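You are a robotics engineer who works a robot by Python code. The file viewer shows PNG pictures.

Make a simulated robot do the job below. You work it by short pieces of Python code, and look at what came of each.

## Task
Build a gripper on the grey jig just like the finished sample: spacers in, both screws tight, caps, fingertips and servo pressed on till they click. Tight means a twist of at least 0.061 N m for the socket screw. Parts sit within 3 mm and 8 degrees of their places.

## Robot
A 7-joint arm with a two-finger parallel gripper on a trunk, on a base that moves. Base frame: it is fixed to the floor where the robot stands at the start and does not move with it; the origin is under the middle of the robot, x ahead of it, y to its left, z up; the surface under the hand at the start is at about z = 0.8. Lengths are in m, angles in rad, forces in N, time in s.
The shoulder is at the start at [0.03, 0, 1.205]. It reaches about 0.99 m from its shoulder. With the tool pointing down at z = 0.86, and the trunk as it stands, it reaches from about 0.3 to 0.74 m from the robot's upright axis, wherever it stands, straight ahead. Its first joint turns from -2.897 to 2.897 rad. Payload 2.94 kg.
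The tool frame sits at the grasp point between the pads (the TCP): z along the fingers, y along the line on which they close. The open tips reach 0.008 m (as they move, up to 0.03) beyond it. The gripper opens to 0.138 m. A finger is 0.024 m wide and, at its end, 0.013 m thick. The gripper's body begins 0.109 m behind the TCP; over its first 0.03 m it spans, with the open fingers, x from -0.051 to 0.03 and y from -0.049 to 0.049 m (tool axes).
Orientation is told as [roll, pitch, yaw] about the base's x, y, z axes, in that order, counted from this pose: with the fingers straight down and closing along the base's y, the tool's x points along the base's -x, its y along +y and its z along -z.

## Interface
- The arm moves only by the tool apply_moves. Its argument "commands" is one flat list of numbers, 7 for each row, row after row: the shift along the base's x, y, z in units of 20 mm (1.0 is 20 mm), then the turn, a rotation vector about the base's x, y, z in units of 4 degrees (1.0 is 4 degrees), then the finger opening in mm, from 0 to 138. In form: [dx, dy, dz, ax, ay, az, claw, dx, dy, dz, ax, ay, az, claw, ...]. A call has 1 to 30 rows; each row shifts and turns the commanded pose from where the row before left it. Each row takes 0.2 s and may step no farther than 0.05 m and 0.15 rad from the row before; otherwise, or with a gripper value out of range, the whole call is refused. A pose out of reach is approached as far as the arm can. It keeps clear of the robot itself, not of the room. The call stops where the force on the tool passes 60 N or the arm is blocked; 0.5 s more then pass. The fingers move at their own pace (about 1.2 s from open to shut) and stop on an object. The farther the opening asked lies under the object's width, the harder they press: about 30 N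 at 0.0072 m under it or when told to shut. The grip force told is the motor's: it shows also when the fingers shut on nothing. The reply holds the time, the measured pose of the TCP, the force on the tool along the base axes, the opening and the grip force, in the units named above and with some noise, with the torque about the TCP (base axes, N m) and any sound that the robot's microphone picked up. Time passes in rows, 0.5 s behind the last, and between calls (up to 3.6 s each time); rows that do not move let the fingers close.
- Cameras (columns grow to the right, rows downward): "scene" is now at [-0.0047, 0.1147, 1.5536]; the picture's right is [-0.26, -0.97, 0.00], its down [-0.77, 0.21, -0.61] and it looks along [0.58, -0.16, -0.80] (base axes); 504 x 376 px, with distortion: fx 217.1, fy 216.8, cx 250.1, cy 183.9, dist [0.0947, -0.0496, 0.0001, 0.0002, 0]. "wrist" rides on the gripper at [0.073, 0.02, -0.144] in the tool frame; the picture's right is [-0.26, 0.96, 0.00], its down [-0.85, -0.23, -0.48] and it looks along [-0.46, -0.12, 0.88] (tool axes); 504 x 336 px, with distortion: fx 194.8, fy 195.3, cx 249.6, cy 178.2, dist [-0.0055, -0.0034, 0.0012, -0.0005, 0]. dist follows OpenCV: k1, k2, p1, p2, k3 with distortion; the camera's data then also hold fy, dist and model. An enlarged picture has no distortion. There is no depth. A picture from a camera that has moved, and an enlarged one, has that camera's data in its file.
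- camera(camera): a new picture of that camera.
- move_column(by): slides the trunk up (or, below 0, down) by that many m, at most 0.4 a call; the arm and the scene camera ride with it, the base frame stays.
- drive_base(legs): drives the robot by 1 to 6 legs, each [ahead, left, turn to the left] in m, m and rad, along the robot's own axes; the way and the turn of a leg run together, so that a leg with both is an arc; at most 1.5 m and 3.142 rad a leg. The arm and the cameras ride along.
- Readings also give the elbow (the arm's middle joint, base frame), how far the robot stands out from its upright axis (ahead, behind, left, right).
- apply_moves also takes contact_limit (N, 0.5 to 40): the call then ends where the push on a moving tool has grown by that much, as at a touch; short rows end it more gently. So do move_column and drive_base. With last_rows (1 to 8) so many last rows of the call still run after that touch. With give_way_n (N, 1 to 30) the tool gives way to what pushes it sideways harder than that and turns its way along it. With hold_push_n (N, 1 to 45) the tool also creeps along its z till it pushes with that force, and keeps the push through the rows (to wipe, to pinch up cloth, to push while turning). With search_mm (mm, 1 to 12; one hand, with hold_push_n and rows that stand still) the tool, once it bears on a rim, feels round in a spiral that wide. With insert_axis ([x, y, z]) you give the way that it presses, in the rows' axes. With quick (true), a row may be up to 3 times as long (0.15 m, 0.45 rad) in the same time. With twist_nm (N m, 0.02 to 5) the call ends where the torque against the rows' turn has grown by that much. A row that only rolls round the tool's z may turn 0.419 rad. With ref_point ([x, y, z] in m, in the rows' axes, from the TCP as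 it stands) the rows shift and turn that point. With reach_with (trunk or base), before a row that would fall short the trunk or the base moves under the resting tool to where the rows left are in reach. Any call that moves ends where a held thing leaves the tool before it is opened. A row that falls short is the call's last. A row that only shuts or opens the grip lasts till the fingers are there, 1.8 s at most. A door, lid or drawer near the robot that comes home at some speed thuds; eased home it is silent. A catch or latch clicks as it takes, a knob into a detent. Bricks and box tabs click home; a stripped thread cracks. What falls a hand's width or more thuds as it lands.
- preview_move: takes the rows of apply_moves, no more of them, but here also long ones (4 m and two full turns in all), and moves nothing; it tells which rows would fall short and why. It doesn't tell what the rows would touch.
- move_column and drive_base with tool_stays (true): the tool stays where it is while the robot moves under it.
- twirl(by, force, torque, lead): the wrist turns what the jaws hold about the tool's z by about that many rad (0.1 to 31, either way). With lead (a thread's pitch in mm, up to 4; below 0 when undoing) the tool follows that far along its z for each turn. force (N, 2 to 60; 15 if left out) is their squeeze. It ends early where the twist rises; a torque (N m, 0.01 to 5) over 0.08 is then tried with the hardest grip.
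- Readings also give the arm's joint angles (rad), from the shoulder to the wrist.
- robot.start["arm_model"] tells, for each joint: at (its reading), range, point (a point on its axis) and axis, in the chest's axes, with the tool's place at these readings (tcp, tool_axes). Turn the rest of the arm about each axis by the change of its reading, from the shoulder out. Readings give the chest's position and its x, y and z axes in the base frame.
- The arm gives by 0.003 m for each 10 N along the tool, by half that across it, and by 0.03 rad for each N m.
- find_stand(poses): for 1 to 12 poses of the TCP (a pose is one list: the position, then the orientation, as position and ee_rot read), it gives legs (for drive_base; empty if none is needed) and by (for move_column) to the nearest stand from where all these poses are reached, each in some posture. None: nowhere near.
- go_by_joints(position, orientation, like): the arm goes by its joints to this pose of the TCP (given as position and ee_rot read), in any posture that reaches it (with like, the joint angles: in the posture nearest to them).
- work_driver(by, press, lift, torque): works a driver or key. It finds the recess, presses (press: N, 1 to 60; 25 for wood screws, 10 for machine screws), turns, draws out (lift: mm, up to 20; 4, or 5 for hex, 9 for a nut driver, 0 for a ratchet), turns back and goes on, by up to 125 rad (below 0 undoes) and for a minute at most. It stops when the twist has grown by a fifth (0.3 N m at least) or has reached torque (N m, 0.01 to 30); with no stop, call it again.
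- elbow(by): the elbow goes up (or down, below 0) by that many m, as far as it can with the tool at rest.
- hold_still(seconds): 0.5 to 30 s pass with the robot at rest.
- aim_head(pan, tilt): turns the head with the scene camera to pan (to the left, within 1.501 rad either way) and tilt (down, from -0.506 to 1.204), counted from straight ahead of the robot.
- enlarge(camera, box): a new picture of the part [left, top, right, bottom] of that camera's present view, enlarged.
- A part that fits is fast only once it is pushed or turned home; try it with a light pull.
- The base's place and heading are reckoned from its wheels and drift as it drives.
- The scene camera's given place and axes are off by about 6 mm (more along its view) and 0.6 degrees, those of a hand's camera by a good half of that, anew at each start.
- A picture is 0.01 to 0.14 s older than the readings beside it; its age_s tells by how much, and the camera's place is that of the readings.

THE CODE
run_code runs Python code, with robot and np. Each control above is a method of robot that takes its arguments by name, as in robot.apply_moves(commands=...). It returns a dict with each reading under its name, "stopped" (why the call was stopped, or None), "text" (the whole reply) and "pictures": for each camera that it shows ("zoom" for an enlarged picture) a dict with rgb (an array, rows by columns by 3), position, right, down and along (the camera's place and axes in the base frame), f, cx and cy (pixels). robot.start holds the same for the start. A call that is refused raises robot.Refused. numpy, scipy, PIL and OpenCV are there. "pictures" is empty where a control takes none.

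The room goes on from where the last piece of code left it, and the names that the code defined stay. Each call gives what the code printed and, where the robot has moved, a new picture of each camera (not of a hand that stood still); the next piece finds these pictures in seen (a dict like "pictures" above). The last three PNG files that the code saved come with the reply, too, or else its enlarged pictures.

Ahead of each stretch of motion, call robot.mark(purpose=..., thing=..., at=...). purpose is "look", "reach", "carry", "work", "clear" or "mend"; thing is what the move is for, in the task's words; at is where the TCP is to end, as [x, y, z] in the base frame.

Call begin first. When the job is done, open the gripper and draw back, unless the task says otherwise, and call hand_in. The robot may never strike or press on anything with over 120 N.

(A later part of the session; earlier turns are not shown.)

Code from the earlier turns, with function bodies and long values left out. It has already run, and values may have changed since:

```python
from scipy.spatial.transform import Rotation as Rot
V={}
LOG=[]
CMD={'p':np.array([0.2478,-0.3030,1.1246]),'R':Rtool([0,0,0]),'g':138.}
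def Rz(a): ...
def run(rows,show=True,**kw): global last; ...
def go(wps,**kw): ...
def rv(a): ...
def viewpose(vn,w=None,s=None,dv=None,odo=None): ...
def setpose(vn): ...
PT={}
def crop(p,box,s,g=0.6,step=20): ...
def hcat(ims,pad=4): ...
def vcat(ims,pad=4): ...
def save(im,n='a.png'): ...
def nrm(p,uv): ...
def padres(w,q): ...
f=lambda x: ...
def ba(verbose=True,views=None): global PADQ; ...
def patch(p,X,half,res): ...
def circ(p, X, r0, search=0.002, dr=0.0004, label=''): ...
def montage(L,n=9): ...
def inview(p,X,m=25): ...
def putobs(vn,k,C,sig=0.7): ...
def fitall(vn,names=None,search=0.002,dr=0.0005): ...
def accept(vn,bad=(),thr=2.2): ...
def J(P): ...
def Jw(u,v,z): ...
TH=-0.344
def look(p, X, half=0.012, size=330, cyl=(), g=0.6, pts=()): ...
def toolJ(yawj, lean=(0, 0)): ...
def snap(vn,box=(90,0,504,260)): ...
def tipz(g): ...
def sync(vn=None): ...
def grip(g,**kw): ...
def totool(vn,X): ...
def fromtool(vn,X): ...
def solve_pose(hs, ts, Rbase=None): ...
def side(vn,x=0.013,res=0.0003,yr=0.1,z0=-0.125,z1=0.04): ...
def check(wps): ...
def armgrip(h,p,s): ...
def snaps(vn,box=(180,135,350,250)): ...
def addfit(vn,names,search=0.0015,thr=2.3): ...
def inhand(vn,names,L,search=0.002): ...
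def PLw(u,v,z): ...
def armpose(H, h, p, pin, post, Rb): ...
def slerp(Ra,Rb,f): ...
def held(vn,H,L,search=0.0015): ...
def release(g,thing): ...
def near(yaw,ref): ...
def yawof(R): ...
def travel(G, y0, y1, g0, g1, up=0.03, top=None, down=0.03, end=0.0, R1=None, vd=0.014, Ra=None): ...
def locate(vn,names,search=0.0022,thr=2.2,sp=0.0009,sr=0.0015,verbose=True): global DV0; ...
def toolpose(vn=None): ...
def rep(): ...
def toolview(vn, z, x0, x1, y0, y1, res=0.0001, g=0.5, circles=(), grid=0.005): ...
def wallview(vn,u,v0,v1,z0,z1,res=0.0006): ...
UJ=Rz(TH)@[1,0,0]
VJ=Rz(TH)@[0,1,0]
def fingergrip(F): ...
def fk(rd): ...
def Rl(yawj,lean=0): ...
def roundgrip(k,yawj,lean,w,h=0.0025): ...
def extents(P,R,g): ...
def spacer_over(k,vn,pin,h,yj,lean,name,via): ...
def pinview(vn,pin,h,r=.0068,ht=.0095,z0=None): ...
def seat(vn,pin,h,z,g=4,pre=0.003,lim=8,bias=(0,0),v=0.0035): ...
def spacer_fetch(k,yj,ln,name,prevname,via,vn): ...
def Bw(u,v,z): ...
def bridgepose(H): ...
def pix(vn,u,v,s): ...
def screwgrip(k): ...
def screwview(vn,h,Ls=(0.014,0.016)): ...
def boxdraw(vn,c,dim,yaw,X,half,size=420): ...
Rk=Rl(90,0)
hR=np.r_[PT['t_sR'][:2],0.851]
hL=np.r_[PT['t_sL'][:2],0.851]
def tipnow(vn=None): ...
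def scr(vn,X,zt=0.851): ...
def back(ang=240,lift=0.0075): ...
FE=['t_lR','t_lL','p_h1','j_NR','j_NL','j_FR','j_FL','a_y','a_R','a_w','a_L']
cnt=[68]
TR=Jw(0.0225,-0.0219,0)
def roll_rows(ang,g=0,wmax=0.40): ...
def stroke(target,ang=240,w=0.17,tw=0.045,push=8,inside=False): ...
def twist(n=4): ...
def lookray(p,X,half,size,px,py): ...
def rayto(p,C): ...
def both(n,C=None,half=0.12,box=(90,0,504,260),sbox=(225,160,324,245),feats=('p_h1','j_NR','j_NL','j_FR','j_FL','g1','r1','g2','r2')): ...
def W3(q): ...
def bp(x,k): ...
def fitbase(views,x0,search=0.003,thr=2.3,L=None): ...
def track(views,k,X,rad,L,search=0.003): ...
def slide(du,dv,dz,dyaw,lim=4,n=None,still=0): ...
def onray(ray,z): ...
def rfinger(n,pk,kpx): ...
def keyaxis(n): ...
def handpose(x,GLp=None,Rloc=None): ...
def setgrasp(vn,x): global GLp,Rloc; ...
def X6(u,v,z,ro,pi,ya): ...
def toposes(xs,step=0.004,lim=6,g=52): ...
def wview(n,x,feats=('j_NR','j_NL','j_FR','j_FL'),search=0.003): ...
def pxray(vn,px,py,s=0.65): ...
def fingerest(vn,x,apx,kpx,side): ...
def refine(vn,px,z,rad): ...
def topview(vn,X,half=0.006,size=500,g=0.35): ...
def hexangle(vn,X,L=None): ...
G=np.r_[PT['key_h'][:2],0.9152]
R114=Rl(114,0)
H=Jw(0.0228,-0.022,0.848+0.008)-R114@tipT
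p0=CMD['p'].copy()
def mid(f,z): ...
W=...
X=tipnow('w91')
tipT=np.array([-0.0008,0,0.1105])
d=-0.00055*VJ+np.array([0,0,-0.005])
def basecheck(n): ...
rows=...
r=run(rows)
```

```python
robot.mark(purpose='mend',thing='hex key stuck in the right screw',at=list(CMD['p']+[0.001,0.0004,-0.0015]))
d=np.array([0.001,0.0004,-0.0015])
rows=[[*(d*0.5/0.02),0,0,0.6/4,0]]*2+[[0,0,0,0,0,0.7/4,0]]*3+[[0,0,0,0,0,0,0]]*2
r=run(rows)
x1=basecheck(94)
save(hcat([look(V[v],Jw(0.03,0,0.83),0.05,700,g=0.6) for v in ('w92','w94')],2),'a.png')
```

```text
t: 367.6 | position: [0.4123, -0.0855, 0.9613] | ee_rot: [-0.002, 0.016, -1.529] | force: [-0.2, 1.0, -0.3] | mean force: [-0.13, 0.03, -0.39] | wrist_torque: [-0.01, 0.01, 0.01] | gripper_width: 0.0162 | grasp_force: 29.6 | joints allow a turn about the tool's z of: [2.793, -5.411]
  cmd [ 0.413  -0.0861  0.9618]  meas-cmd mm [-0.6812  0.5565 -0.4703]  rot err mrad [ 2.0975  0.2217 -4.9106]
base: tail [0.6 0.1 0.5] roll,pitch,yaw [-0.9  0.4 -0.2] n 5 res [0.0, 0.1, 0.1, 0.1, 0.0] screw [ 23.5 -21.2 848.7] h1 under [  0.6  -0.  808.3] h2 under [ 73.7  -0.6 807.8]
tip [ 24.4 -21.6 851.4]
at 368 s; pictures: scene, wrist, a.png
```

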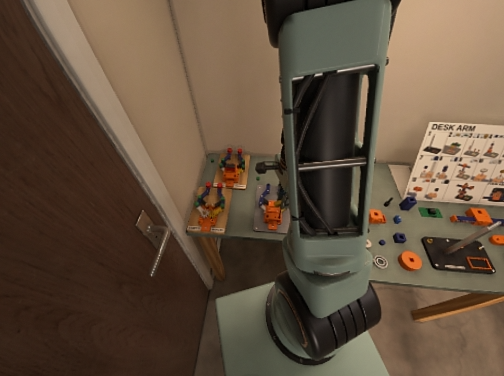

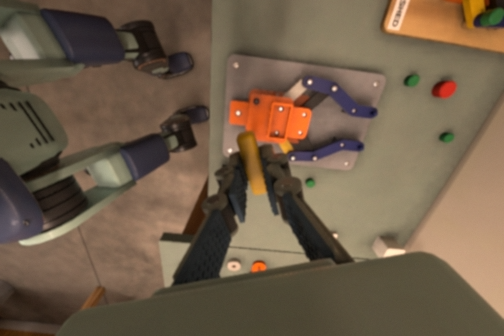

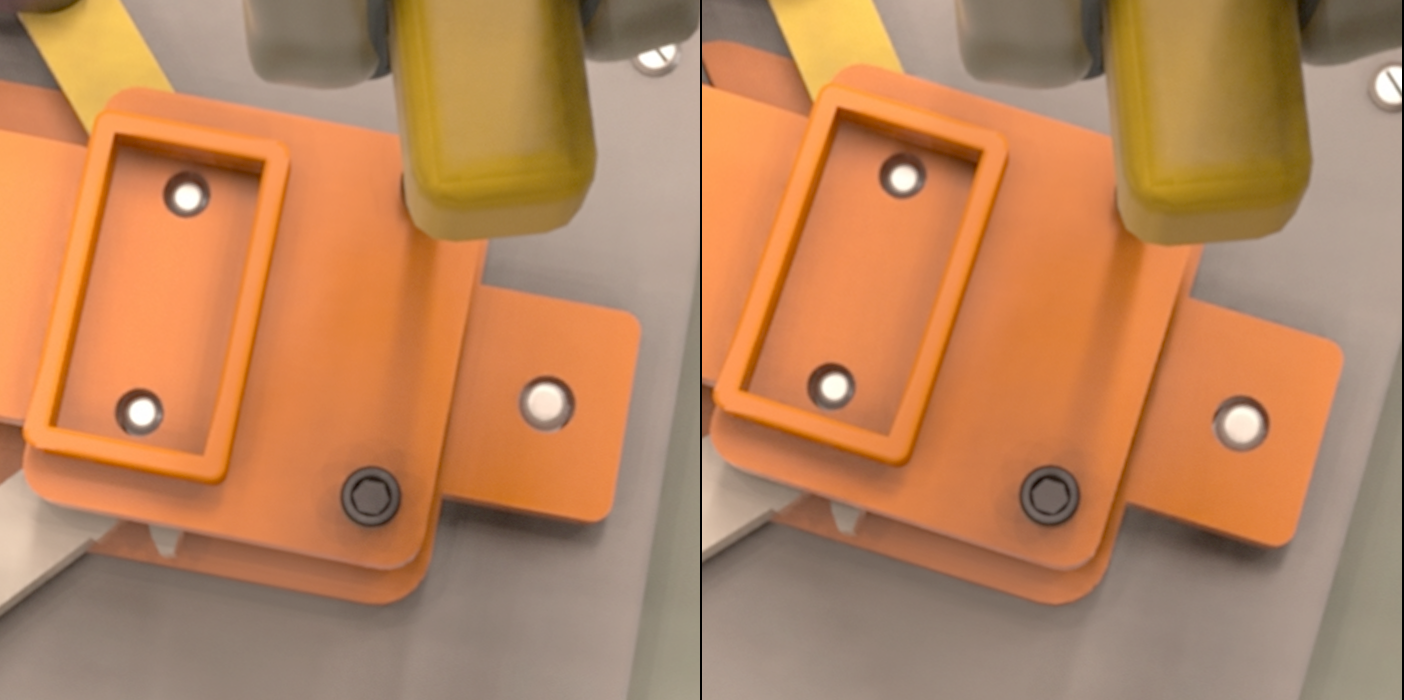

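```python
sync('w94')
Rt=Rl(183,0); y0=yawof(CMD['R']); dy=TH+np.radians(183)-y0
TL=Jw(0.0230,0.0221,0)
Pt=np.r_[TL[:2],0.8565]-Rt@tipT
w=np.array([0.0,.3,.7,1,1,1,1,1,1,1,1,1,.75,.3]); f=np.cumsum(w)/w.sum()
p0=CMD['p'].copy(); T0=Rz(-y0)@CMD['R']; T1=Rz(-y0-dy)@Rt
zz=np.interp(np.arange(len(f)),[0,1,2,10,len(f)-1],[p0[2]+0.004,p0[2]+0.007,Pt[2]+0.003,Pt[2]+0.003,Pt[2]])
rows=[];pp,RR=p0,CMD['R']
for a,z in zip(f,zz):
    p=p0+a*(Pt-p0); p[2]=z; R=Rz(y0+a*dy)@slerp(T0,T1,a)
    rows.append(list((p-pp)/0.02)+list(Rot.from_matrix(R@RR.T).as_rotvec()/np.radians(4))+[0]); pp,RR=p,R
print(np.degrees(dy),max(np.linalg.norm(r_[3:6]) for r_ in rows)*np.radians(4))
print(robot.preview_move(commands=[float(x) for row in rows for x in row])['text'])
robot.mark(purpose='carry',thing='hex key to the left socket screw',at=list(Pt))
r=run(rows,quick=True); rep(); print(r['joint angles'])
x1=basecheck(95); cnt[0]=95
snaps('s95',(240,160,324,235)); X=tipnow('w95')
save(scr('s95',X,0.851),'a.png')
```

```text
251.00380488956822 0.39645798557452094
every row is in reach
t: 370.9 | position: [0.427, -0.0437, 0.9658] | ee_rot: [0.001, -0.006, 2.856] | force: [1.0, -0.1, -0.7] | wrist_torque: [0.0, -0.01, -0.02] | gripper_width: 0.0162 | grasp_force: 29.5 | joints allow a turn about the tool's z of: [6.283, -1.047]
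  cmd [ 0.4266 -0.0439  0.967 ]  meas-cmd mm [ 0.3692  0.2027 -1.2   ]  rot err mrad [0.7491 6.0365 6.0505]
  est [ 0.4262 -0.0442  0.9662] J [ 23.5  21.7 966.2] est-cmd [-0.38 -0.32 -0.81] [0.9 5.5 5.1] chest [0.0646, 0.0004, 1.2057] base [0.0646, 0.0015, -0.002]
[0.632, 0.379, 0.552, 2.346, -0.408, 0.51, -2.606]
base: tail [0.4 0.1 0.4] roll,pitch,yaw [-0.5  0.6 -0.2] n 5 res [0.0, 0.1, 0.1, 0.0, 0.1] screw [ 23.4 -21.5 848.4] h1 under [  0.3  -0.  808.2] h2 under [ 73.5  -0.6 807.4]
tip [ 22.8  21.8 856. ]
at 371 s; pictures: scene, wrist, a.png
```

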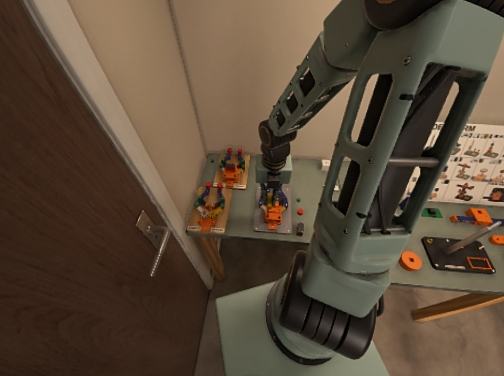

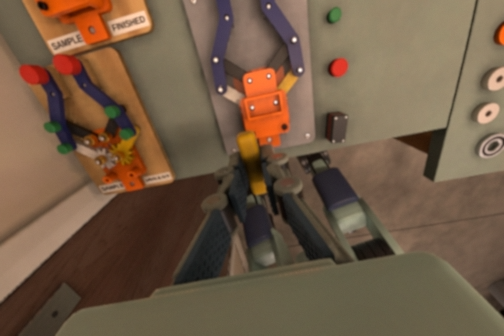

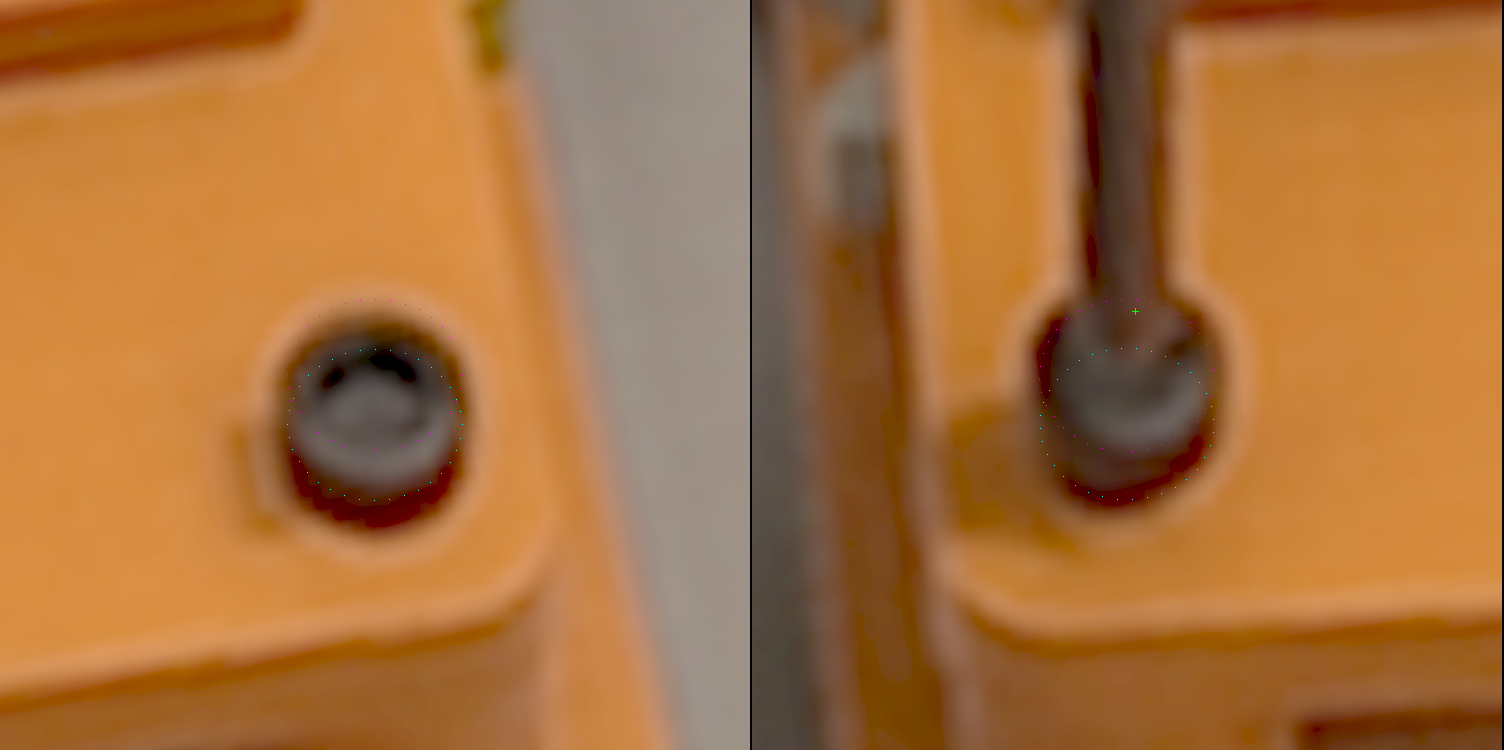

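```python
robot.mark(purpose='work',thing='left socket screw',at=list(CMD['p']-[0,0,0.009]))
d=np.array([0,0,-0.003])
rows=[[*(d/0.02),0,0,0,0]]+[[0,0,0,0,0,0,0]]*2+roll_rows(-np.radians(300),wmax=0.26)
r=run(rows,hold_push_n=8,twist_nm=0.045); sync(); print(J(tipnow())*1000,r['joint angles'])
def drawout(push=8):
    up=0.0003*push
    rows=[[0,0,up/0.02,0,0,2.0/4,0],[0,0,0.0012/0.02,0,0,1.5/4,0],[0,0,0.0014/0.02,0,0,1.0/4,0],[0,0,0.0012/0.02,0,0,0.5/4,0]]
    return rows
if not r['stopped']:
    r=run(drawout()); x1=basecheck(96); cnt[0]=96
save(hcat([topview('w95',Jw(0.0229,-0.022,0.848)),look(V['w96'],Jw(0.03,0,0.83),0.05,500,g=0.6)],2),'a.png')
```

```text
t: 376.3 | position: [0.428, -0.0438, 0.9598] | ee_rot: [-0.003, -0.002, -2.382] | force: [0.1, 0.3, 9.3] | wrist_torque: [0.01, 0.04, 0.0] | gripper_width: 0.0162 | grasp_force: 29.9 | joints allow a turn about the tool's z of: [1.745, -6.283]
  cmd [ 0.428  -0.0438  0.9598]  meas-cmd mm [0. 0. 0.]  rot err mrad [0.8052 3.5145 4.0322]
[ 23.0442  21.8602 848.4866] [-0.531, 0.456, -0.738, 2.344, 0.614, 0.543, 1.681]
t: 377.2 | position: [0.4284, -0.0432, 0.9632] | ee_rot: [-0.003, -0.003, -2.296] | force: [-0.1, -1.0, -1.6] | wrist_torque: [-0.06, -0.03, -0.02] | gripper_width: 0.0162 | grasp_force: 29.4 | joints allow a turn about the tool's z of: [1.92, -6.283]
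  cmd [ 0.4273 -0.0437  0.9652]  meas-cmd mm [ 1.1212  0.4638 -1.9797]  rot err mrad [-2.3048 -3.8808 -2.4968]
base: tail [ 0.7 -0.5  1.2] roll,pitch,yaw [0.3 0.8 0.5] n 4 res [0.0, 0.0, 0.1, 0.0] screw [ 24.  -22.3 848.8] h1 under [  0.6  -0.5 809. ] h2 under [ 73.8  -0.3 808. ]
tip [ 23.7  20.9 851.9]
at 377 s; pictures: scene, wrist, a.png
```

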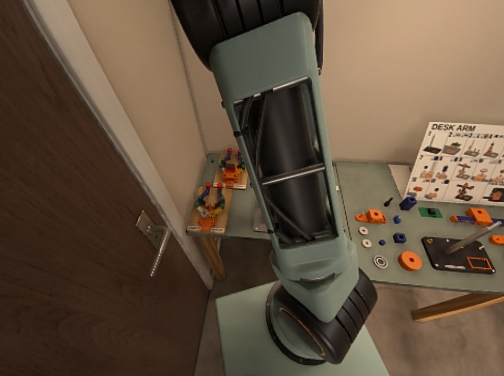

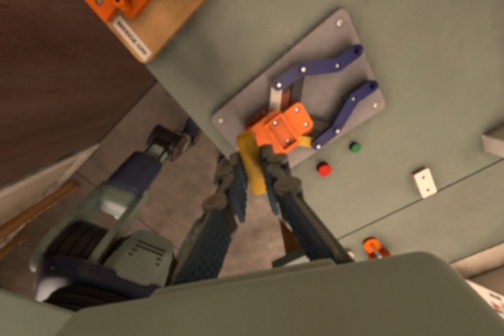

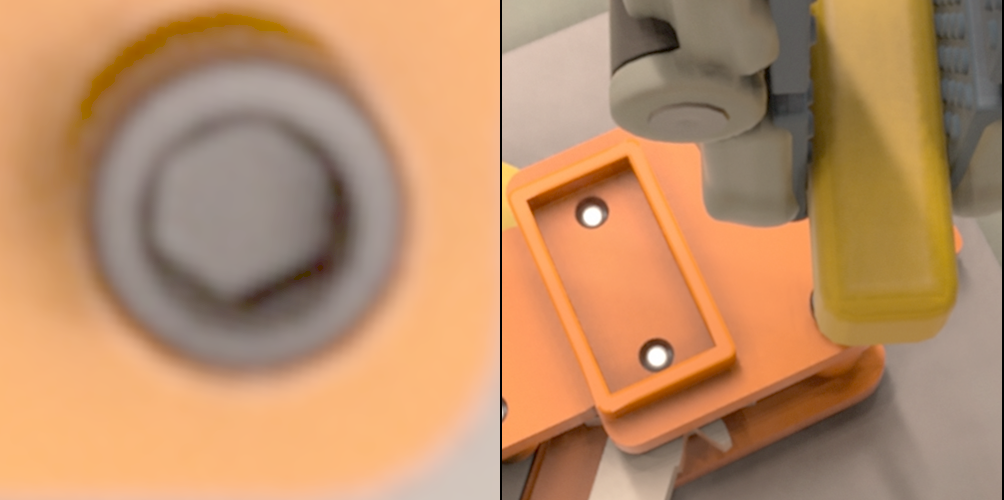

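```python
rows=[[0,0,0.001/0.02,0,0,3/4,0]]+roll_rows(np.radians(299))
r=run(rows,show=False); sync(); print(r['t'],r['ee_rot'],r['force'])
TL=Jw(0.0229,0.0219,0)
def stroke2(w):
    cnt[0]+=1; x=basecheck(cnt[0]); vn='w%d'%cnt[0]; sync(vn); X=tipnow(vn)
    assert abs(x[2])<0.0016 and np.linalg.norm(x[:2])<0.0015
    d=np.r_[TL[:2]-X[:2],-0.002]; assert np.linalg.norm(d[:2])<0.0025
    rows=[[*(d/0.02),0,0,0,0],[0,0,0,0,0,0,0]]+roll_rows(-np.radians(307),wmax=w); assert len(rows)<=30
    y0=LOG[-1]['ee_rot'][2]
    r=run(rows,show=False,hold_push_n=8,twist_nm=0.045); sync(); tn=(y0-r['ee_rot'][2]+0.2)%(2*np.pi)-0.2
    print('stroke',r['t'],r['stopped'],r['position'],r['ee_rot'],'F',r['force'],'T',r['wrist_torque'],'turned deg %.0f'%np.degrees(tn),'tip',(J(tipnow())*1000).round(2),[x for x in r['text'].split('\n') if 'heard' in x or 'sound' in x]); return r
def back2():
    rows=[[0,0,0.0024/0.02,0,0,2.5/4,0],[0,0,0.0016/0.02,0,0,2.5/4,0],[0,0,0.0018/0.02,0,0,2/4,0],[0,0,0.0012/0.02,0,0,2/4,0]]+roll_rows(np.radians(298))
    r=run(rows,show=False); sync(); print('back',r['t'],r['position'],r['ee_rot'],r['force'])
r=stroke2(0.26)
if not r['stopped']:
    back2(); r=stroke2(0.22)
save(np.zeros((8,8,3),np.uint8),'a.png')
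```

```text
380.8 [-0.008, -0.007, 2.981] [-0.4, 0.6, -0.7]
base: tail [0.5 0.8 0.3] roll,pitch,yaw [ 0.7  0.5 -0.2] n 5 res [0.0, 0.0, 0.1, 0.0, 0.1] screw [ 23.4 -21.5 847.8] h1 under [  0.4   0.9 808.1] h2 under [ 73.6   0.3 807.5]
tip [ 22.7  22.5 853.8]
stroke 386.1 None [0.4282, -0.0429, 0.9599] [-0.009, -0.004, -2.38] F [-1.0, 1.4, 5.9] T [0.13, 0.11, -0.02] turned deg 307 tip [ 23.97  21.36 849.35] []
back 390.3 [0.4282, -0.0432, 0.9654] [-0.003, -0.002, 2.977] [0.7, -0.2, -1.5]
base: tail [ 1.1  0.6 -0.4] roll,pitch,yaw [ 0.7 -0.7 -0.3] n 4 res [0.0, 0.1, 0.0, 0.1] screw [ 23.3 -21.7 847.7] h1 under [  1.2   0.7 807.4] h2 under [ 74.4  -0.1 808.4]
tip [ 23.7  22.6 854.3]
stroke 396.5 None [0.427, -0.0443, 0.9594] [-0.004, -0.001, -2.384] F [0.5, 1.6, 5.1] T [0.07, -0.02, 0.03] turned deg 307 tip [ 24.01  21.53 848.83] []
at 396 s; pictures: scene, wrist, a.png
```

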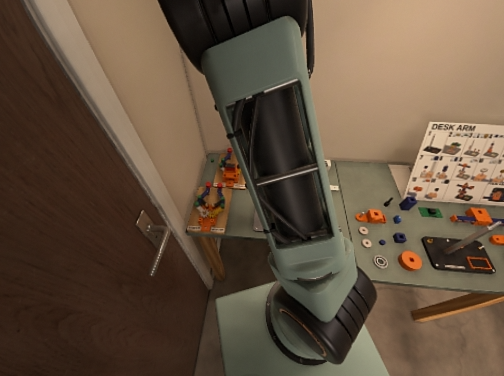

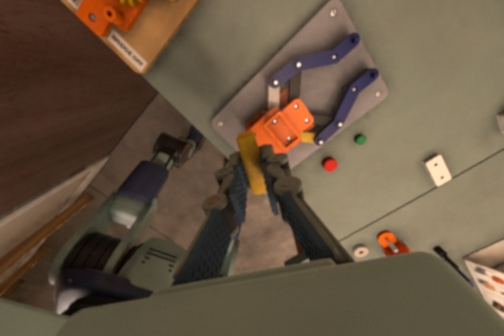

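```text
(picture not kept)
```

```python
back2(); cnt[0]+=1; n=cnt[0]; x=basecheck(n)
snaps('s%d'%n,(240,160,324,235)); X=tipnow('w%d'%n)
a=look(V['s95'],hL,0.012,600,g=0.45,cyl=[(*hL[:2],0.847,0.851,0.0035)]); b=look(V['s%d'%n],hL,0.012,600,g=0.45,cyl=[(*hL[:2],0.847,0.851,0.0035)],pts=[X]); c=look(V['s%d'%n],hR,0.012,600,g=0.45,cyl=[(*hR[:2],0.847,0.851,0.0035)])
save(hcat([a,b,c],2),'a.png')
```

```text
back 400.6 [0.4282, -0.044, 0.9637] [0.0, 0.001, 2.983] [0.2, 0.1, -2.5]
base: tail [ 1.3 -0.   0.8] roll,pitch,yaw [ 0.9 -0.6  0.2] n 4 res [0.1, 0.0, 0.0, 0.0] screw [ 23.8 -22.3 848.7] h1 under [  1.4   0.1 808.6] h2 under [ 74.6  -0.1 809.4]
tip [ 23.1  21.1 853. ]
at 401 s; pictures: scene, wrist, a.png
```

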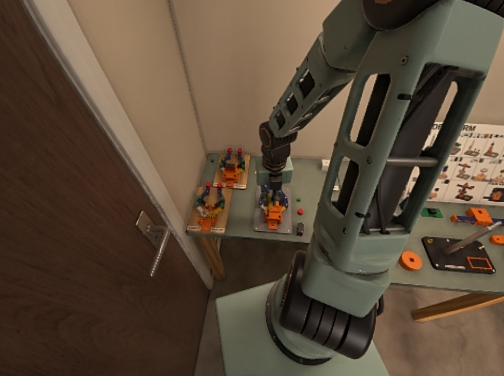

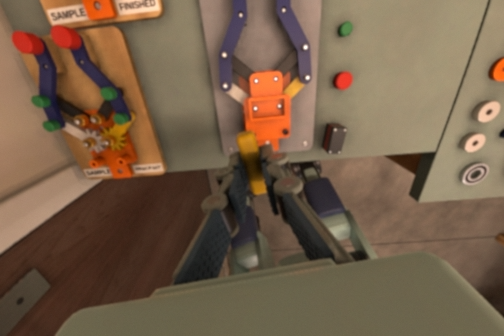

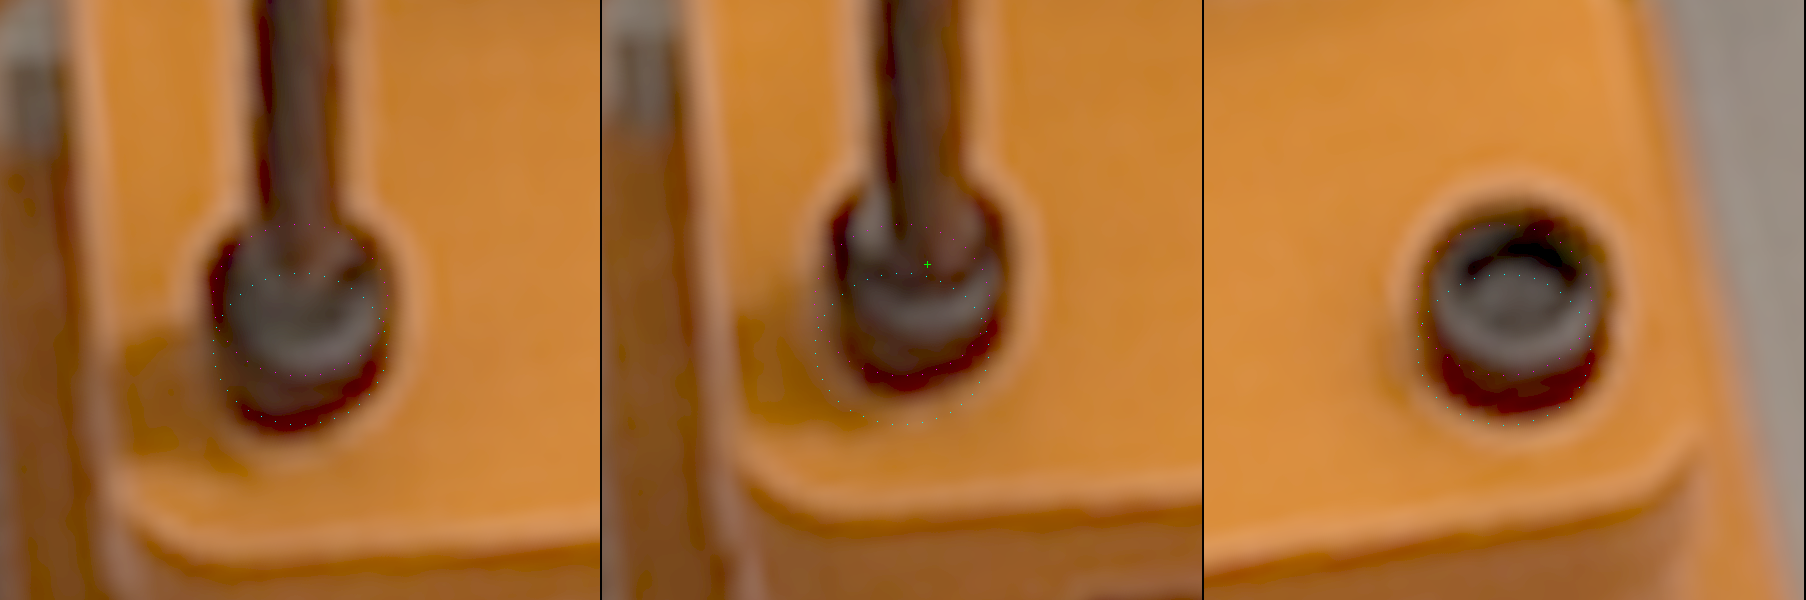

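```python
robot.mark(purpose='work',thing='left socket screw',at=list(CMD['p']-[0,0,0.005]))
def turn_in(ang,w,d=(0,0,-0.002),tw=0.045):
    rows=[[*(np.array(d)/0.02),0,0,0,0],[0,0,0,0,0,0,0]]+roll_rows(-np.radians(ang),wmax=w)+[[0,0,0,0,0,0,0]]*3; assert len(rows)<=30,len(rows)
    y0=LOG[-1]['ee_rot'][2]
    r=run(rows,show=False,hold_push_n=7,twist_nm=tw); sync(); tn=(y0-r['ee_rot'][2]+0.2)%(2*np.pi)-0.2
    print('stroke',r['t'],r['stopped'],r['position'],r['ee_rot'],'F',r['force'],r.get('mean force'),'T',r['wrist_torque'],'turned deg %.0f'%np.degrees(tn),'tip',(J(tipnow())*1000).round(2),[x for x in r['text'].split('\n') if 'heard' in x or 'sound' in x]); return r
def ease_out(r,side=1):
    F=np.array(r.get('mean force',r['force'])); T=np.array(r['wrist_torque']); Fl=0.5*F[:2]+0.5*np.array([-T[1],T[0]])/0.11
    n=np.r_[Fl*0.0005,0]; up=max(F[2],0)*0.0003; dr=(0.3*UJ-0.13*side*VJ+[0,0,1])
    print('side load',Fl.round(2))
    st=[(n*0.7+[0,0,up*0.7],2.5),(n*0.3+[0,0,up*0.3],2.5),(dr*0.0009,1.0),(dr*0.0012,0.5),(dr*0.0012,0.5),(dr*0.0009,0)]
    rows=[[*(np.array(a)/0.02),0,0,b/4,0] for a,b in st]+[[0,0,0,0,0,0,0]]*3
    r=run(rows,show=False); print('out',r['t'],r['position'],r['ee_rot'],'F',r['force'],r.get('mean force'),'T',r['wrist_torque'],'tip',(J(tipnow())*1000).round(2)); return r
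r=turn_in(330,0.26,d=-0.001*UJ+0.0005*VJ+[0,0,-0.003])
if not r['stopped']: r=ease_out(r)
cnt[0]+=1; n=cnt[0]; x=basecheck(n)
save(look(V['w%d'%n],Jw(0.03,0,0.83),0.05,700,g=0.6),'a.png')
```

```text
stroke 406.5 None [0.4248, -0.0434, 0.9597] [-0.002, -0.001, -2.781] F [-0.2, -0.2, 6.1] [-0.11, 0.69, 7.12] T [0.0, -0.01, 0.02] turned deg 330 tip [ 22.59  22.11 848.49] []
side load [-0.01  0.34]
out 408.4 [0.4276, -0.043, 0.9634] [0.001, 0.003, -2.665] F [0.9, -0.6, -1.6] [0.69, -0.4, -2.02] T [-0.07, -0.08, -0.01] tip [ 24.51  21.18 852.67]
base: tail [ 1.1 -0.4  1.6] roll,pitch,yaw [0.8 0.4 0.5] n 4 res [0.1, 0.0, 0.1, 0.0] screw [ 24.2 -22.4 849.2] h1 under [  1.1  -0.3 809.4] h2 under [ 74.3  -0.1 808.9]
tip [ 23.6  20.8 852.6]
at 408 s; pictures: scene, wrist, a.png
```

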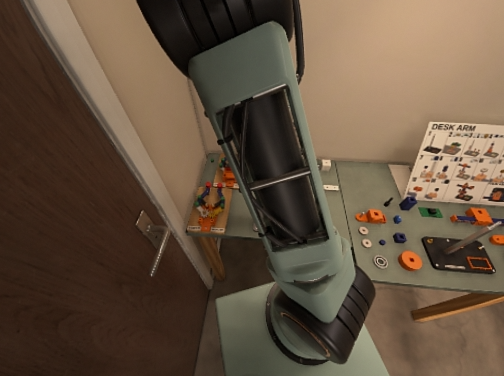

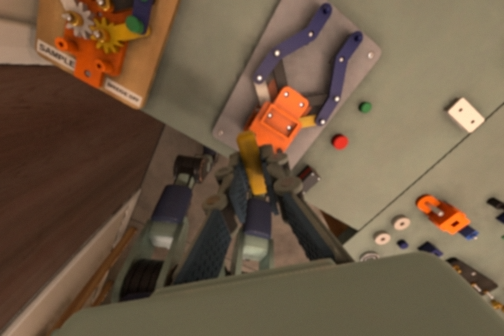

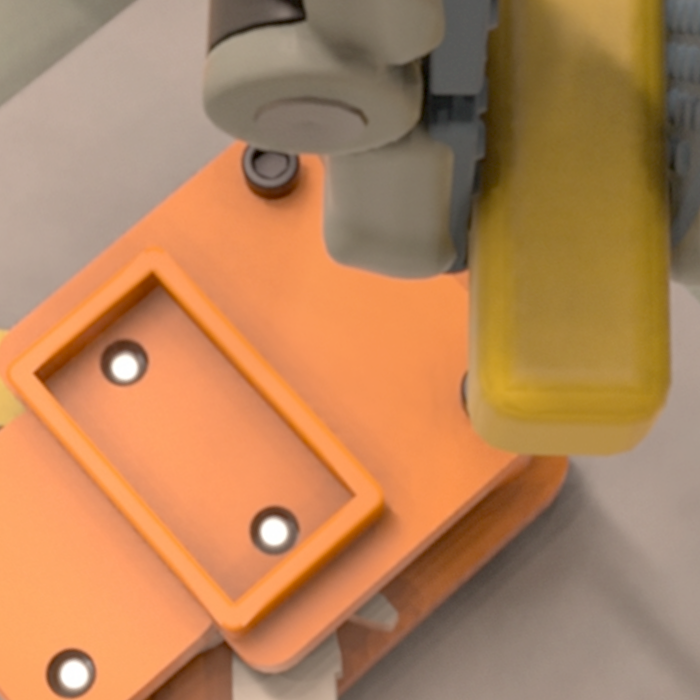

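```python
robot.mark(purpose='mend',thing='hex key stuck in the left screw',at=list(CMD['p']+[0.0005,-0.0003,-0.001]))
d=np.array([0.0006,-0.0004,-0.001])
rows=[[*(d*0.5/0.02),0,0,0.6/4,0]]*2+[[0,0,0,0,0,0.8/4,0]]*3+[[0,0,0,0,0,0,0]]*3
r=run(rows); print(J(tipnow())*1000)
```

```text
t: 410.1 | position: [0.4279, -0.0445, 0.9619] | ee_rot: [-0.003, -0.003, -2.595] | force: [-0.2, -0.1, -1.3] | mean force: [-0.03, 0.22, -0.85] | wrist_torque: [0.06, -0.04, 0.0] | gripper_width: 0.0162 | grasp_force: 29.5 | joints allow a turn about the tool's z of: [1.571, -6.283]
  cmd [ 0.4278 -0.0448  0.9643]  meas-cmd mm [ 0.0778  0.2982 -2.4301]  rot err mrad [-2.4277  3.5027  0.4672]
[ 23.3307  20.8014 851.7123]
at 410 s; pictures: scene, wrist
```

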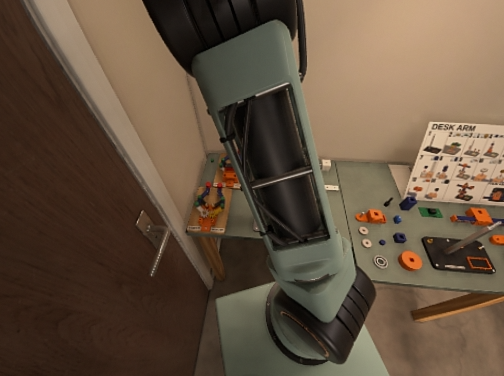

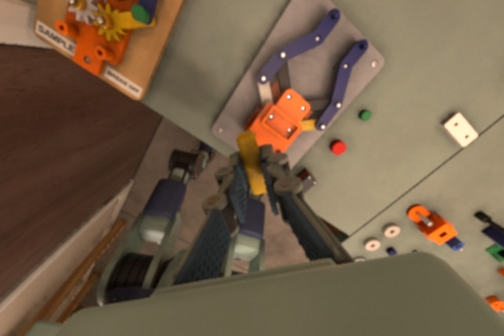

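```python
q=robot.hold_still(seconds=1.5); LOG.append({k:v for k,v in q.items() if k!='pictures'}); print(q['mean force'],q['wrist_torque'])
cnt[0]+=1; n=cnt[0]; x=basecheck(n)
def shifts(vn):
    out={}
    for k,rad in (('t_gL',3.28),('t_gR',3.28),('t_lL',3.28),('t_lR',3.28),('a_w',1.85),('a_y',1.85),('j_NL',3.4),('j_FL',3.4)):
        C,r_,s,vis=circ(V[vn],PT[k],rad/1000,0.003,0.0003,k); out[k]=((J(C)-J(PT[k]))[:2]*1000).round(1).tolist()
    print(vn,out)
for v in ('w96','w100','w%d'%n): shifts(v)
save(hcat([look(V[v],Jw(0.03,0.02,0.82),0.035,700,g=0.55) for v in ('w100','w%d'%n)],2),'a.png')
print([ (l['t'],l['mean force']) for l in LOG if 'mean force' in l][-22:])
```

```text
[-0.17, 0.41, -1.33] [0.06, 0.03, -0.01]
base: tail [ 0.9 -0.3  1. ] roll,pitch,yaw [0.9 0.1 0.4] n 4 res [0.1, 0.0, 0.1, 0.0] screw [ 23.8 -22.5 848.6] h1 under [  0.9  -0.2 808.8] h2 under [ 74.1  -0.1 808.7]
tip [ 23.2  20.6 851.8]
w96 {'t_gL': [0.9, -0.4], 't_gR': [1.2, -0.3], 't_lL': [1.0, 0.1], 't_lR': [1.1, 0.1], 'a_w': [0.3, -0.3], 'a_y': [0.9, 0.2], 'j_NL': [-0.2, -0.3], 'j_FL': [1.9, 4.1]}
w100 {'t_gL': [1.0, -0.6], 't_gR': [1.3, -0.6], 't_lL': [1.3, -0.2], 't_lR': [1.4, -0.3], 'a_w': [0.5, -0.2], 'a_y': [0.6, -0.2], 'j_NL': [-0.3, -0.1], 'j_FL': [1.9, 4.1]}
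w101 {'t_gL': [0.7, -0.6], 't_gR': [1.0, -0.5], 't_lL': [1.0, -0.4], 't_lR': [1.1, -0.3], 'a_w': [0.3, -0.3], 'a_y': [0.3, -0.3], 'j_NL': [-0.2, -0.1], 'j_FL': [1.9, 4.1]}
[(141.0, [-0.16, 0.3, -0.03]), (149.2, [-0.53, 0.19, -0.08]), (153.2, [0.0, -0.07, 0.15]), (159.7, [0.37, -0.06, 1.71]), (164.5, [0.32, 0.07, 0.01]), (171.8, [0.09, 0.47, 0.15]), (176.9, [0.18, 0.32, -0.07]), (183.9, [-0.57, 0.11, -0.09]), (190.4, [0.08, -0.05, 0.31]), (274.4, [-0.47, 0.12, 1.57]), (310.3, [-0.24, 0.14, -0.13]), (314.4, [-1.12, -1.27, -0.15]), (325.2, [-0.34, 0.21, -0.12]), (332.5, [-0.08, -0.02, 0.38]), (345.7, [-0.03, -0.14, 0.34]), (352.1, [0.09, 0.08, 0.24]), (357.0, [-0.32, -0.19, 3.15]), (367.6, [-0.13, 0.03, -0.39]), (406.5, [-0.11, 0.69, 7.12]), (408.4, [0.69, -0.4, -2.02]), (410.1, [-0.03, 0.22, -0.85]), (411.6, [-0.17, 0.41, -1.33])]
at 412 s; pictures: scene, wrist, a.png
```

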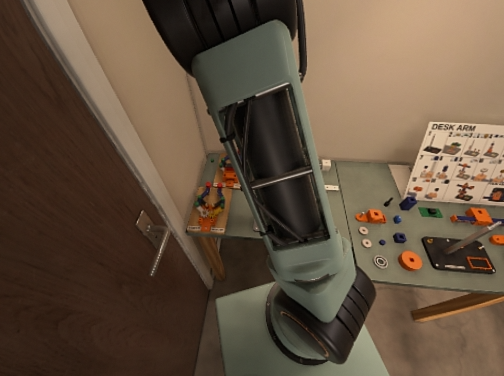

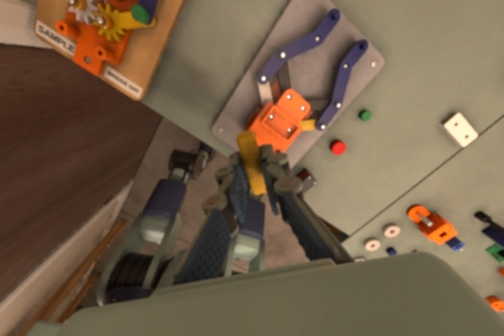

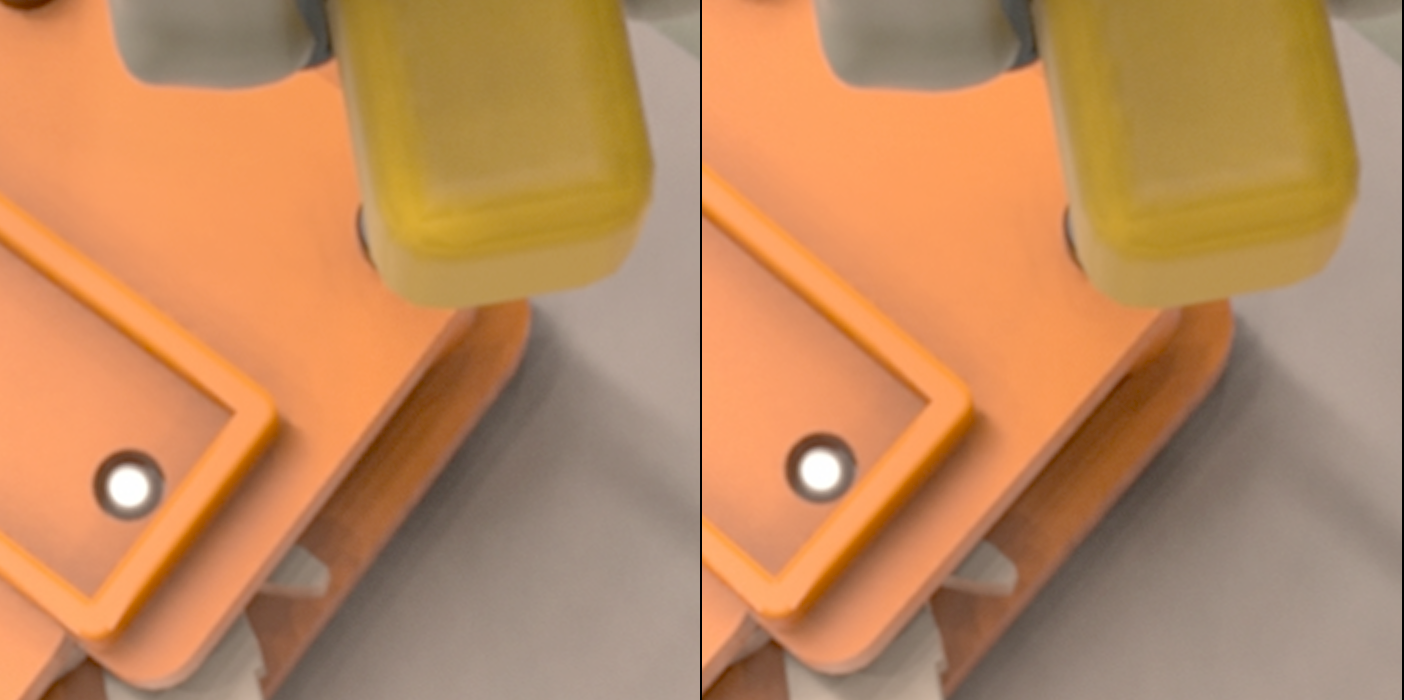

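```python
rows=[[0,0,0,0,0,-0.7/4,0]]*4+[[0,0,0,0,0,0,0]]*5
r=run(rows); print(J(tipnow())*1000)
cnt[0]+=1; n=cnt[0]; x=basecheck(n); shifts('w%d'%n)
save(hcat([look(V[v],Jw(0.03,0.02,0.82),0.035,700,g=0.55) for v in ('w101','w%d'%n)],2),'a.png')
```

```text
t: 413.5 | position: [0.4282, -0.0442, 0.9621] | ee_rot: [0.0, -0.005, -2.646] | force: [0.4, -0.9, -1.2] | mean force: [-0.03, -0.14, -0.31] | wrist_torque: [-0.01, 0.01, -0.01] | gripper_width: 0.0162 | grasp_force: 30.1 | joints allow a turn about the tool's z of: [1.571, -6.283]
  cmd [ 0.4278 -0.0448  0.9643]  meas-cmd mm [ 0.3778  0.5982 -2.2301]  rot err mrad [-5.8403  3.9493 -1.6577]
[ 23.1907  20.3261 852.0182]
base: tail [ 0.8  0.6 -0.4] roll,pitch,yaw [ 0.6 -0.6 -0.3] n 4 res [0.0, 0.0, 0.0, 0.0] screw [ 23.  -21.6 847.6] h1 under [  0.9   0.7 807.4] h2 under [ 74.1  -0.  808.2]
tip [ 23.2  20.6 852.2]
w102 {'t_gL': [0.5, -0.0], 't_gR': [0.4, 0.1], 't_lL': [0.6, -0.2], 't_lR': [0.4, -0.2], 'a_w': [0.3, -0.3], 'a_y': [-0.2, 0.1], 'j_NL': [-0.3, 0.0], 'j_FL': [1.9, 4.1]}
at 414 s; pictures: scene, wrist, a.png
```

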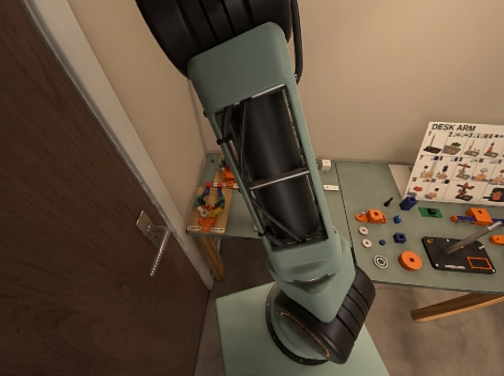

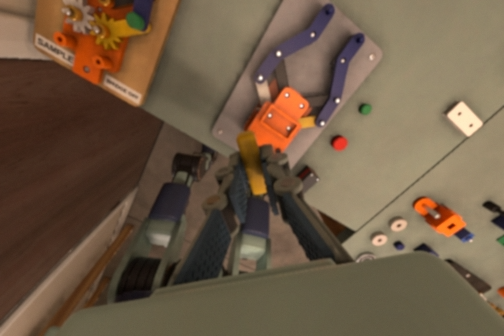

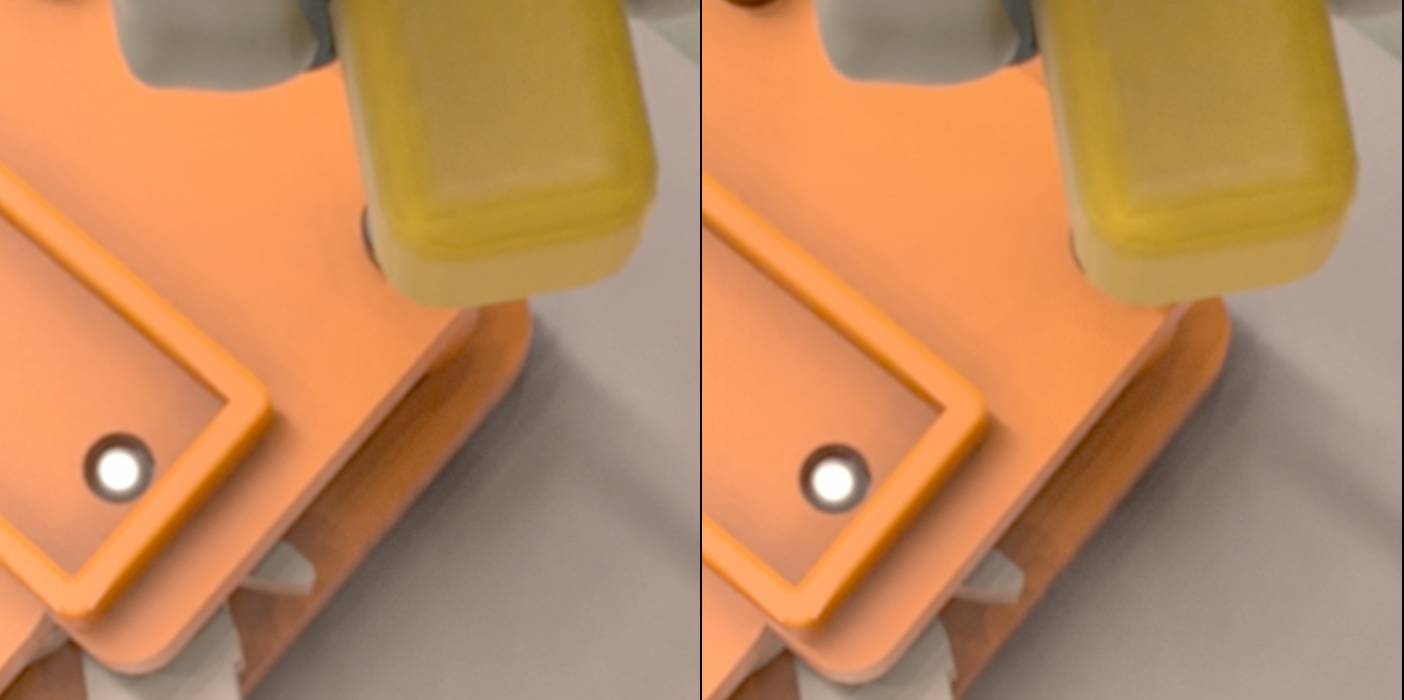

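```python
robot.mark(purpose='work',thing='left socket screw',at=list(CMD['p']-[0,0,0.004]))
def rollback(ang):
    r=run([[0,0,0.0015/0.02,0,0,0,0]]+roll_rows(np.radians(ang)),show=False); sync(); print('back',r['t'],r['position'],r['ee_rot'],r['force'])
    cnt[0]+=1; n=cnt[0]; x=basecheck(n); sync('w%d'%n); X=tipnow('w%d'%n); d=np.r_[TL[:2]-X[:2],-0.002]; assert np.linalg.norm(d[:2])<0.0028; return d
def ease_out(r,side=1,rev=2.6):
    F=np.array(r.get('mean force',r['force'])); T=np.array(r['wrist_torque']); Fl=0.5*F[:2]+0.5*np.array([-T[1],T[0]])/0.11
    n=np.r_[Fl*0.0005,0]; up=max(F[2],0)*0.0003; dr=(0.2*UJ-0.1*side*VJ+[0,0,1])
    st=[(n+[0,0,up],0.3),(dr*0.0012,0.25),(dr*0.0013,0.2),(dr*0.0012,0.15),(dr*0.0003,0.1)]
    rows=[[*(np.array(a)/0.02),0,0,b*rev/4,0] for a,b in st]+[[0,0,0,0,0,0,0]]*4
    r=run(rows,show=False); print('out',r['t'],r['position'],r['ee_rot'],'F',r['force'],r.get('mean force'),'T',r['wrist_torque'],'tip',(J(tipnow())*1000).round(2)); return r
d=rollback(300)
r=turn_in(330,0.25,d=d)
if not r['stopped']: r=ease_out(r)
cnt[0]+=1; n=cnt[0]; x=basecheck(n); shifts('w%d'%n); save(np.zeros((8,8,3),np.uint8),'a.png')
```

```text
back 417.1 [0.4274, -0.0447, 0.9648] [0.0, -0.004, 2.588] [0.2, 0.0, 0.1]
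base: tail [ 0.2 -0.3 -0.1] roll,pitch,yaw [-0.4  0.6 -0.3] n 5 res [0.0, 0.0, 0.1, 0.0, 0.1] screw [ 23.1 -21.9 847.8] h1 under [  0.1  -0.3 807.7] h2 under [ 73.3  -1.1 806.9]
tip [ 23.1  21.5 853.3]
stroke 423.3 None [0.4276, -0.0448, 0.9583] [-0.009, -0.005, 3.119] F [0.7, 0.6, 5.1] [-0.36, 0.84, 7.58] T [0.13, 0.05, 0.03] turned deg 330 tip [ 22.35  21.97 847.49] []
out 425.2 [0.4287, -0.0437, 0.9628] [-0.002, -0.008, -3.127] F [-0.1, 0.2, -0.7] [-0.11, 0.17, 0.04] T [0.0, 0.04, 0.02] tip [ 23.26  21.68 851.75]
base: tail [ 0.9  0.6 -0.8] roll,pitch,yaw [ 0.8 -0.6 -0.3] n 4 res [0.0, 0.1, 0.0, 0.0] screw [ 23.1 -21.8 847.1] h1 under [  1.    0.7 807. ] h2 under [ 74.1  -0.1 807.8]
tip [ 23.3  21.5 852.2]
w104 {'t_gL': [0.6, -0.1], 't_gR': [0.6, -0.0], 't_lL': [0.6, -0.4], 't_lR': [0.5, -0.4], 'a_w': [0.3, -0.3], 'a_y': [-0.2, 0.2], 'j_NL': [-0.2, -0.1], 'j_FL': [1.9, 4.1]}
at 425 s; pictures: scene, wrist, a.png
```

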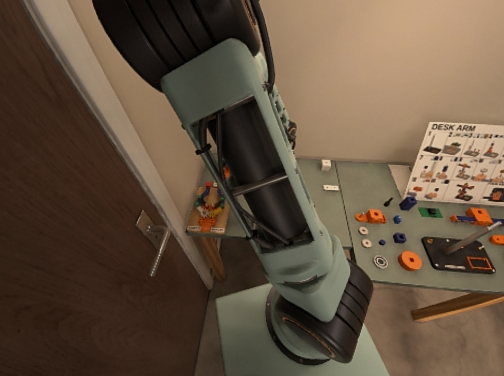

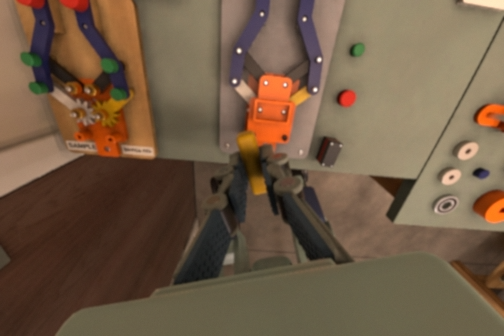

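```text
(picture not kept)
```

```python
d=rollback(300)
r=turn_in(302,0.23,d=d)
if not r['stopped']:
    r=ease_out(r)
    if r['mean force'][2]>-0.65:
        d=rollback(300)
        rows=[[*(d/0.02),0,0,0,0],[0,0,0,0,0,0,0]]+roll_rows(-np.radians(260),wmax=0.17); y0=LOG[-1]['ee_rot'][2]
        r=run(rows,hold_push_n=8,twist_nm=0.045); sync(); print('turned',np.degrees((y0-r['ee_rot'][2])%(2*np.pi)),J(tipnow())*1000)
save(np.zeros((8,8,3),np.uint8),'a.png')
```

```text
back 428.8 [0.4285, -0.0435, 0.9642] [-0.001, 0.001, 2.114] [0.1, -0.3, -0.9]
base: tail [ 0.8 -0.2  0.2] roll,pitch,yaw [-0.5  0.5 -0.3] n 5 res [0.0, 0.0, 0.1, 0.0, 0.1] screw [ 23.6 -21.8 848.3] h1 under [  0.7  -0.2 808. ] h2 under [ 73.9  -1.1 807.5]
tip [ 24.8  22.4 853.3]
stroke 434.7 None [0.4272, -0.0445, 0.9578] [-0.005, -0.002, 3.121] F [-0.3, 0.3, 9.4] [-0.59, 1.14, 6.16] T [0.08, 0.08, 0.02] turned deg 302 tip [ 23.54  21.43 847.14] []
out 436.6 [0.4266, -0.0454, 0.9602] [-0.006, -0.002, -3.113] F [0.0, 0.0, -0.9] [0.11, -0.14, -0.21] T [0.01, -0.01, 0.0] tip [ 22.49  20.3  849.99]
back 440.2 [0.4276, -0.0453, 0.9626] [-0.002, -0.001, 2.125] [-0.3, -0.2, -0.1]
base: tail [ 0.5 -0.3  0. ] roll,pitch,yaw [-0.5  0.5 -0.1] n 5 res [0.0, 0.0, 0.1, 0.0, 0.1] screw [ 23.4 -21.8 848. ] h1 under [  0.4  -0.3 807.8] h2 under [ 73.6  -0.9 807.2]
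tip [ 23.7  21.5 851.6]
t: 445.7 | position: [0.4279, -0.0422, 0.9582] | ee_rot: [-0.003, 0.0, -1.411] | force: [-0.3, -0.1, 0.0] | wrist_torque: [0.02, -0.03, 0.01] | gripper_width: 0.0162 | grasp_force: 30.0 | joints allow a turn about the tool's z of: [2.793, -5.411] | stopped in row 25: the torque grew by the amount asked; the commanded pose is now the measured one
  cmd [ 0.4279 -0.0422  0.9582]  meas-cmd mm [0. 0. 0.]  rot err mrad [   2.3098   -1.5737 1002.7261]
turned 202.5978763582591 [ 24.1966  20.9438 847.2533]
at 446 s; pictures: scene, wrist, a.png
```

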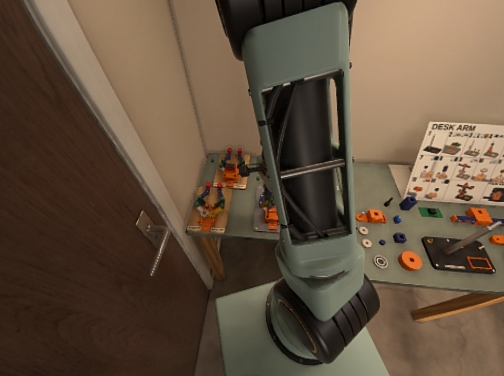

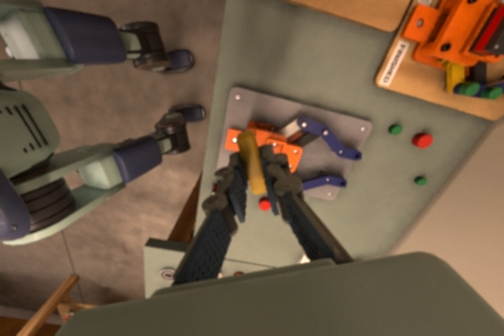

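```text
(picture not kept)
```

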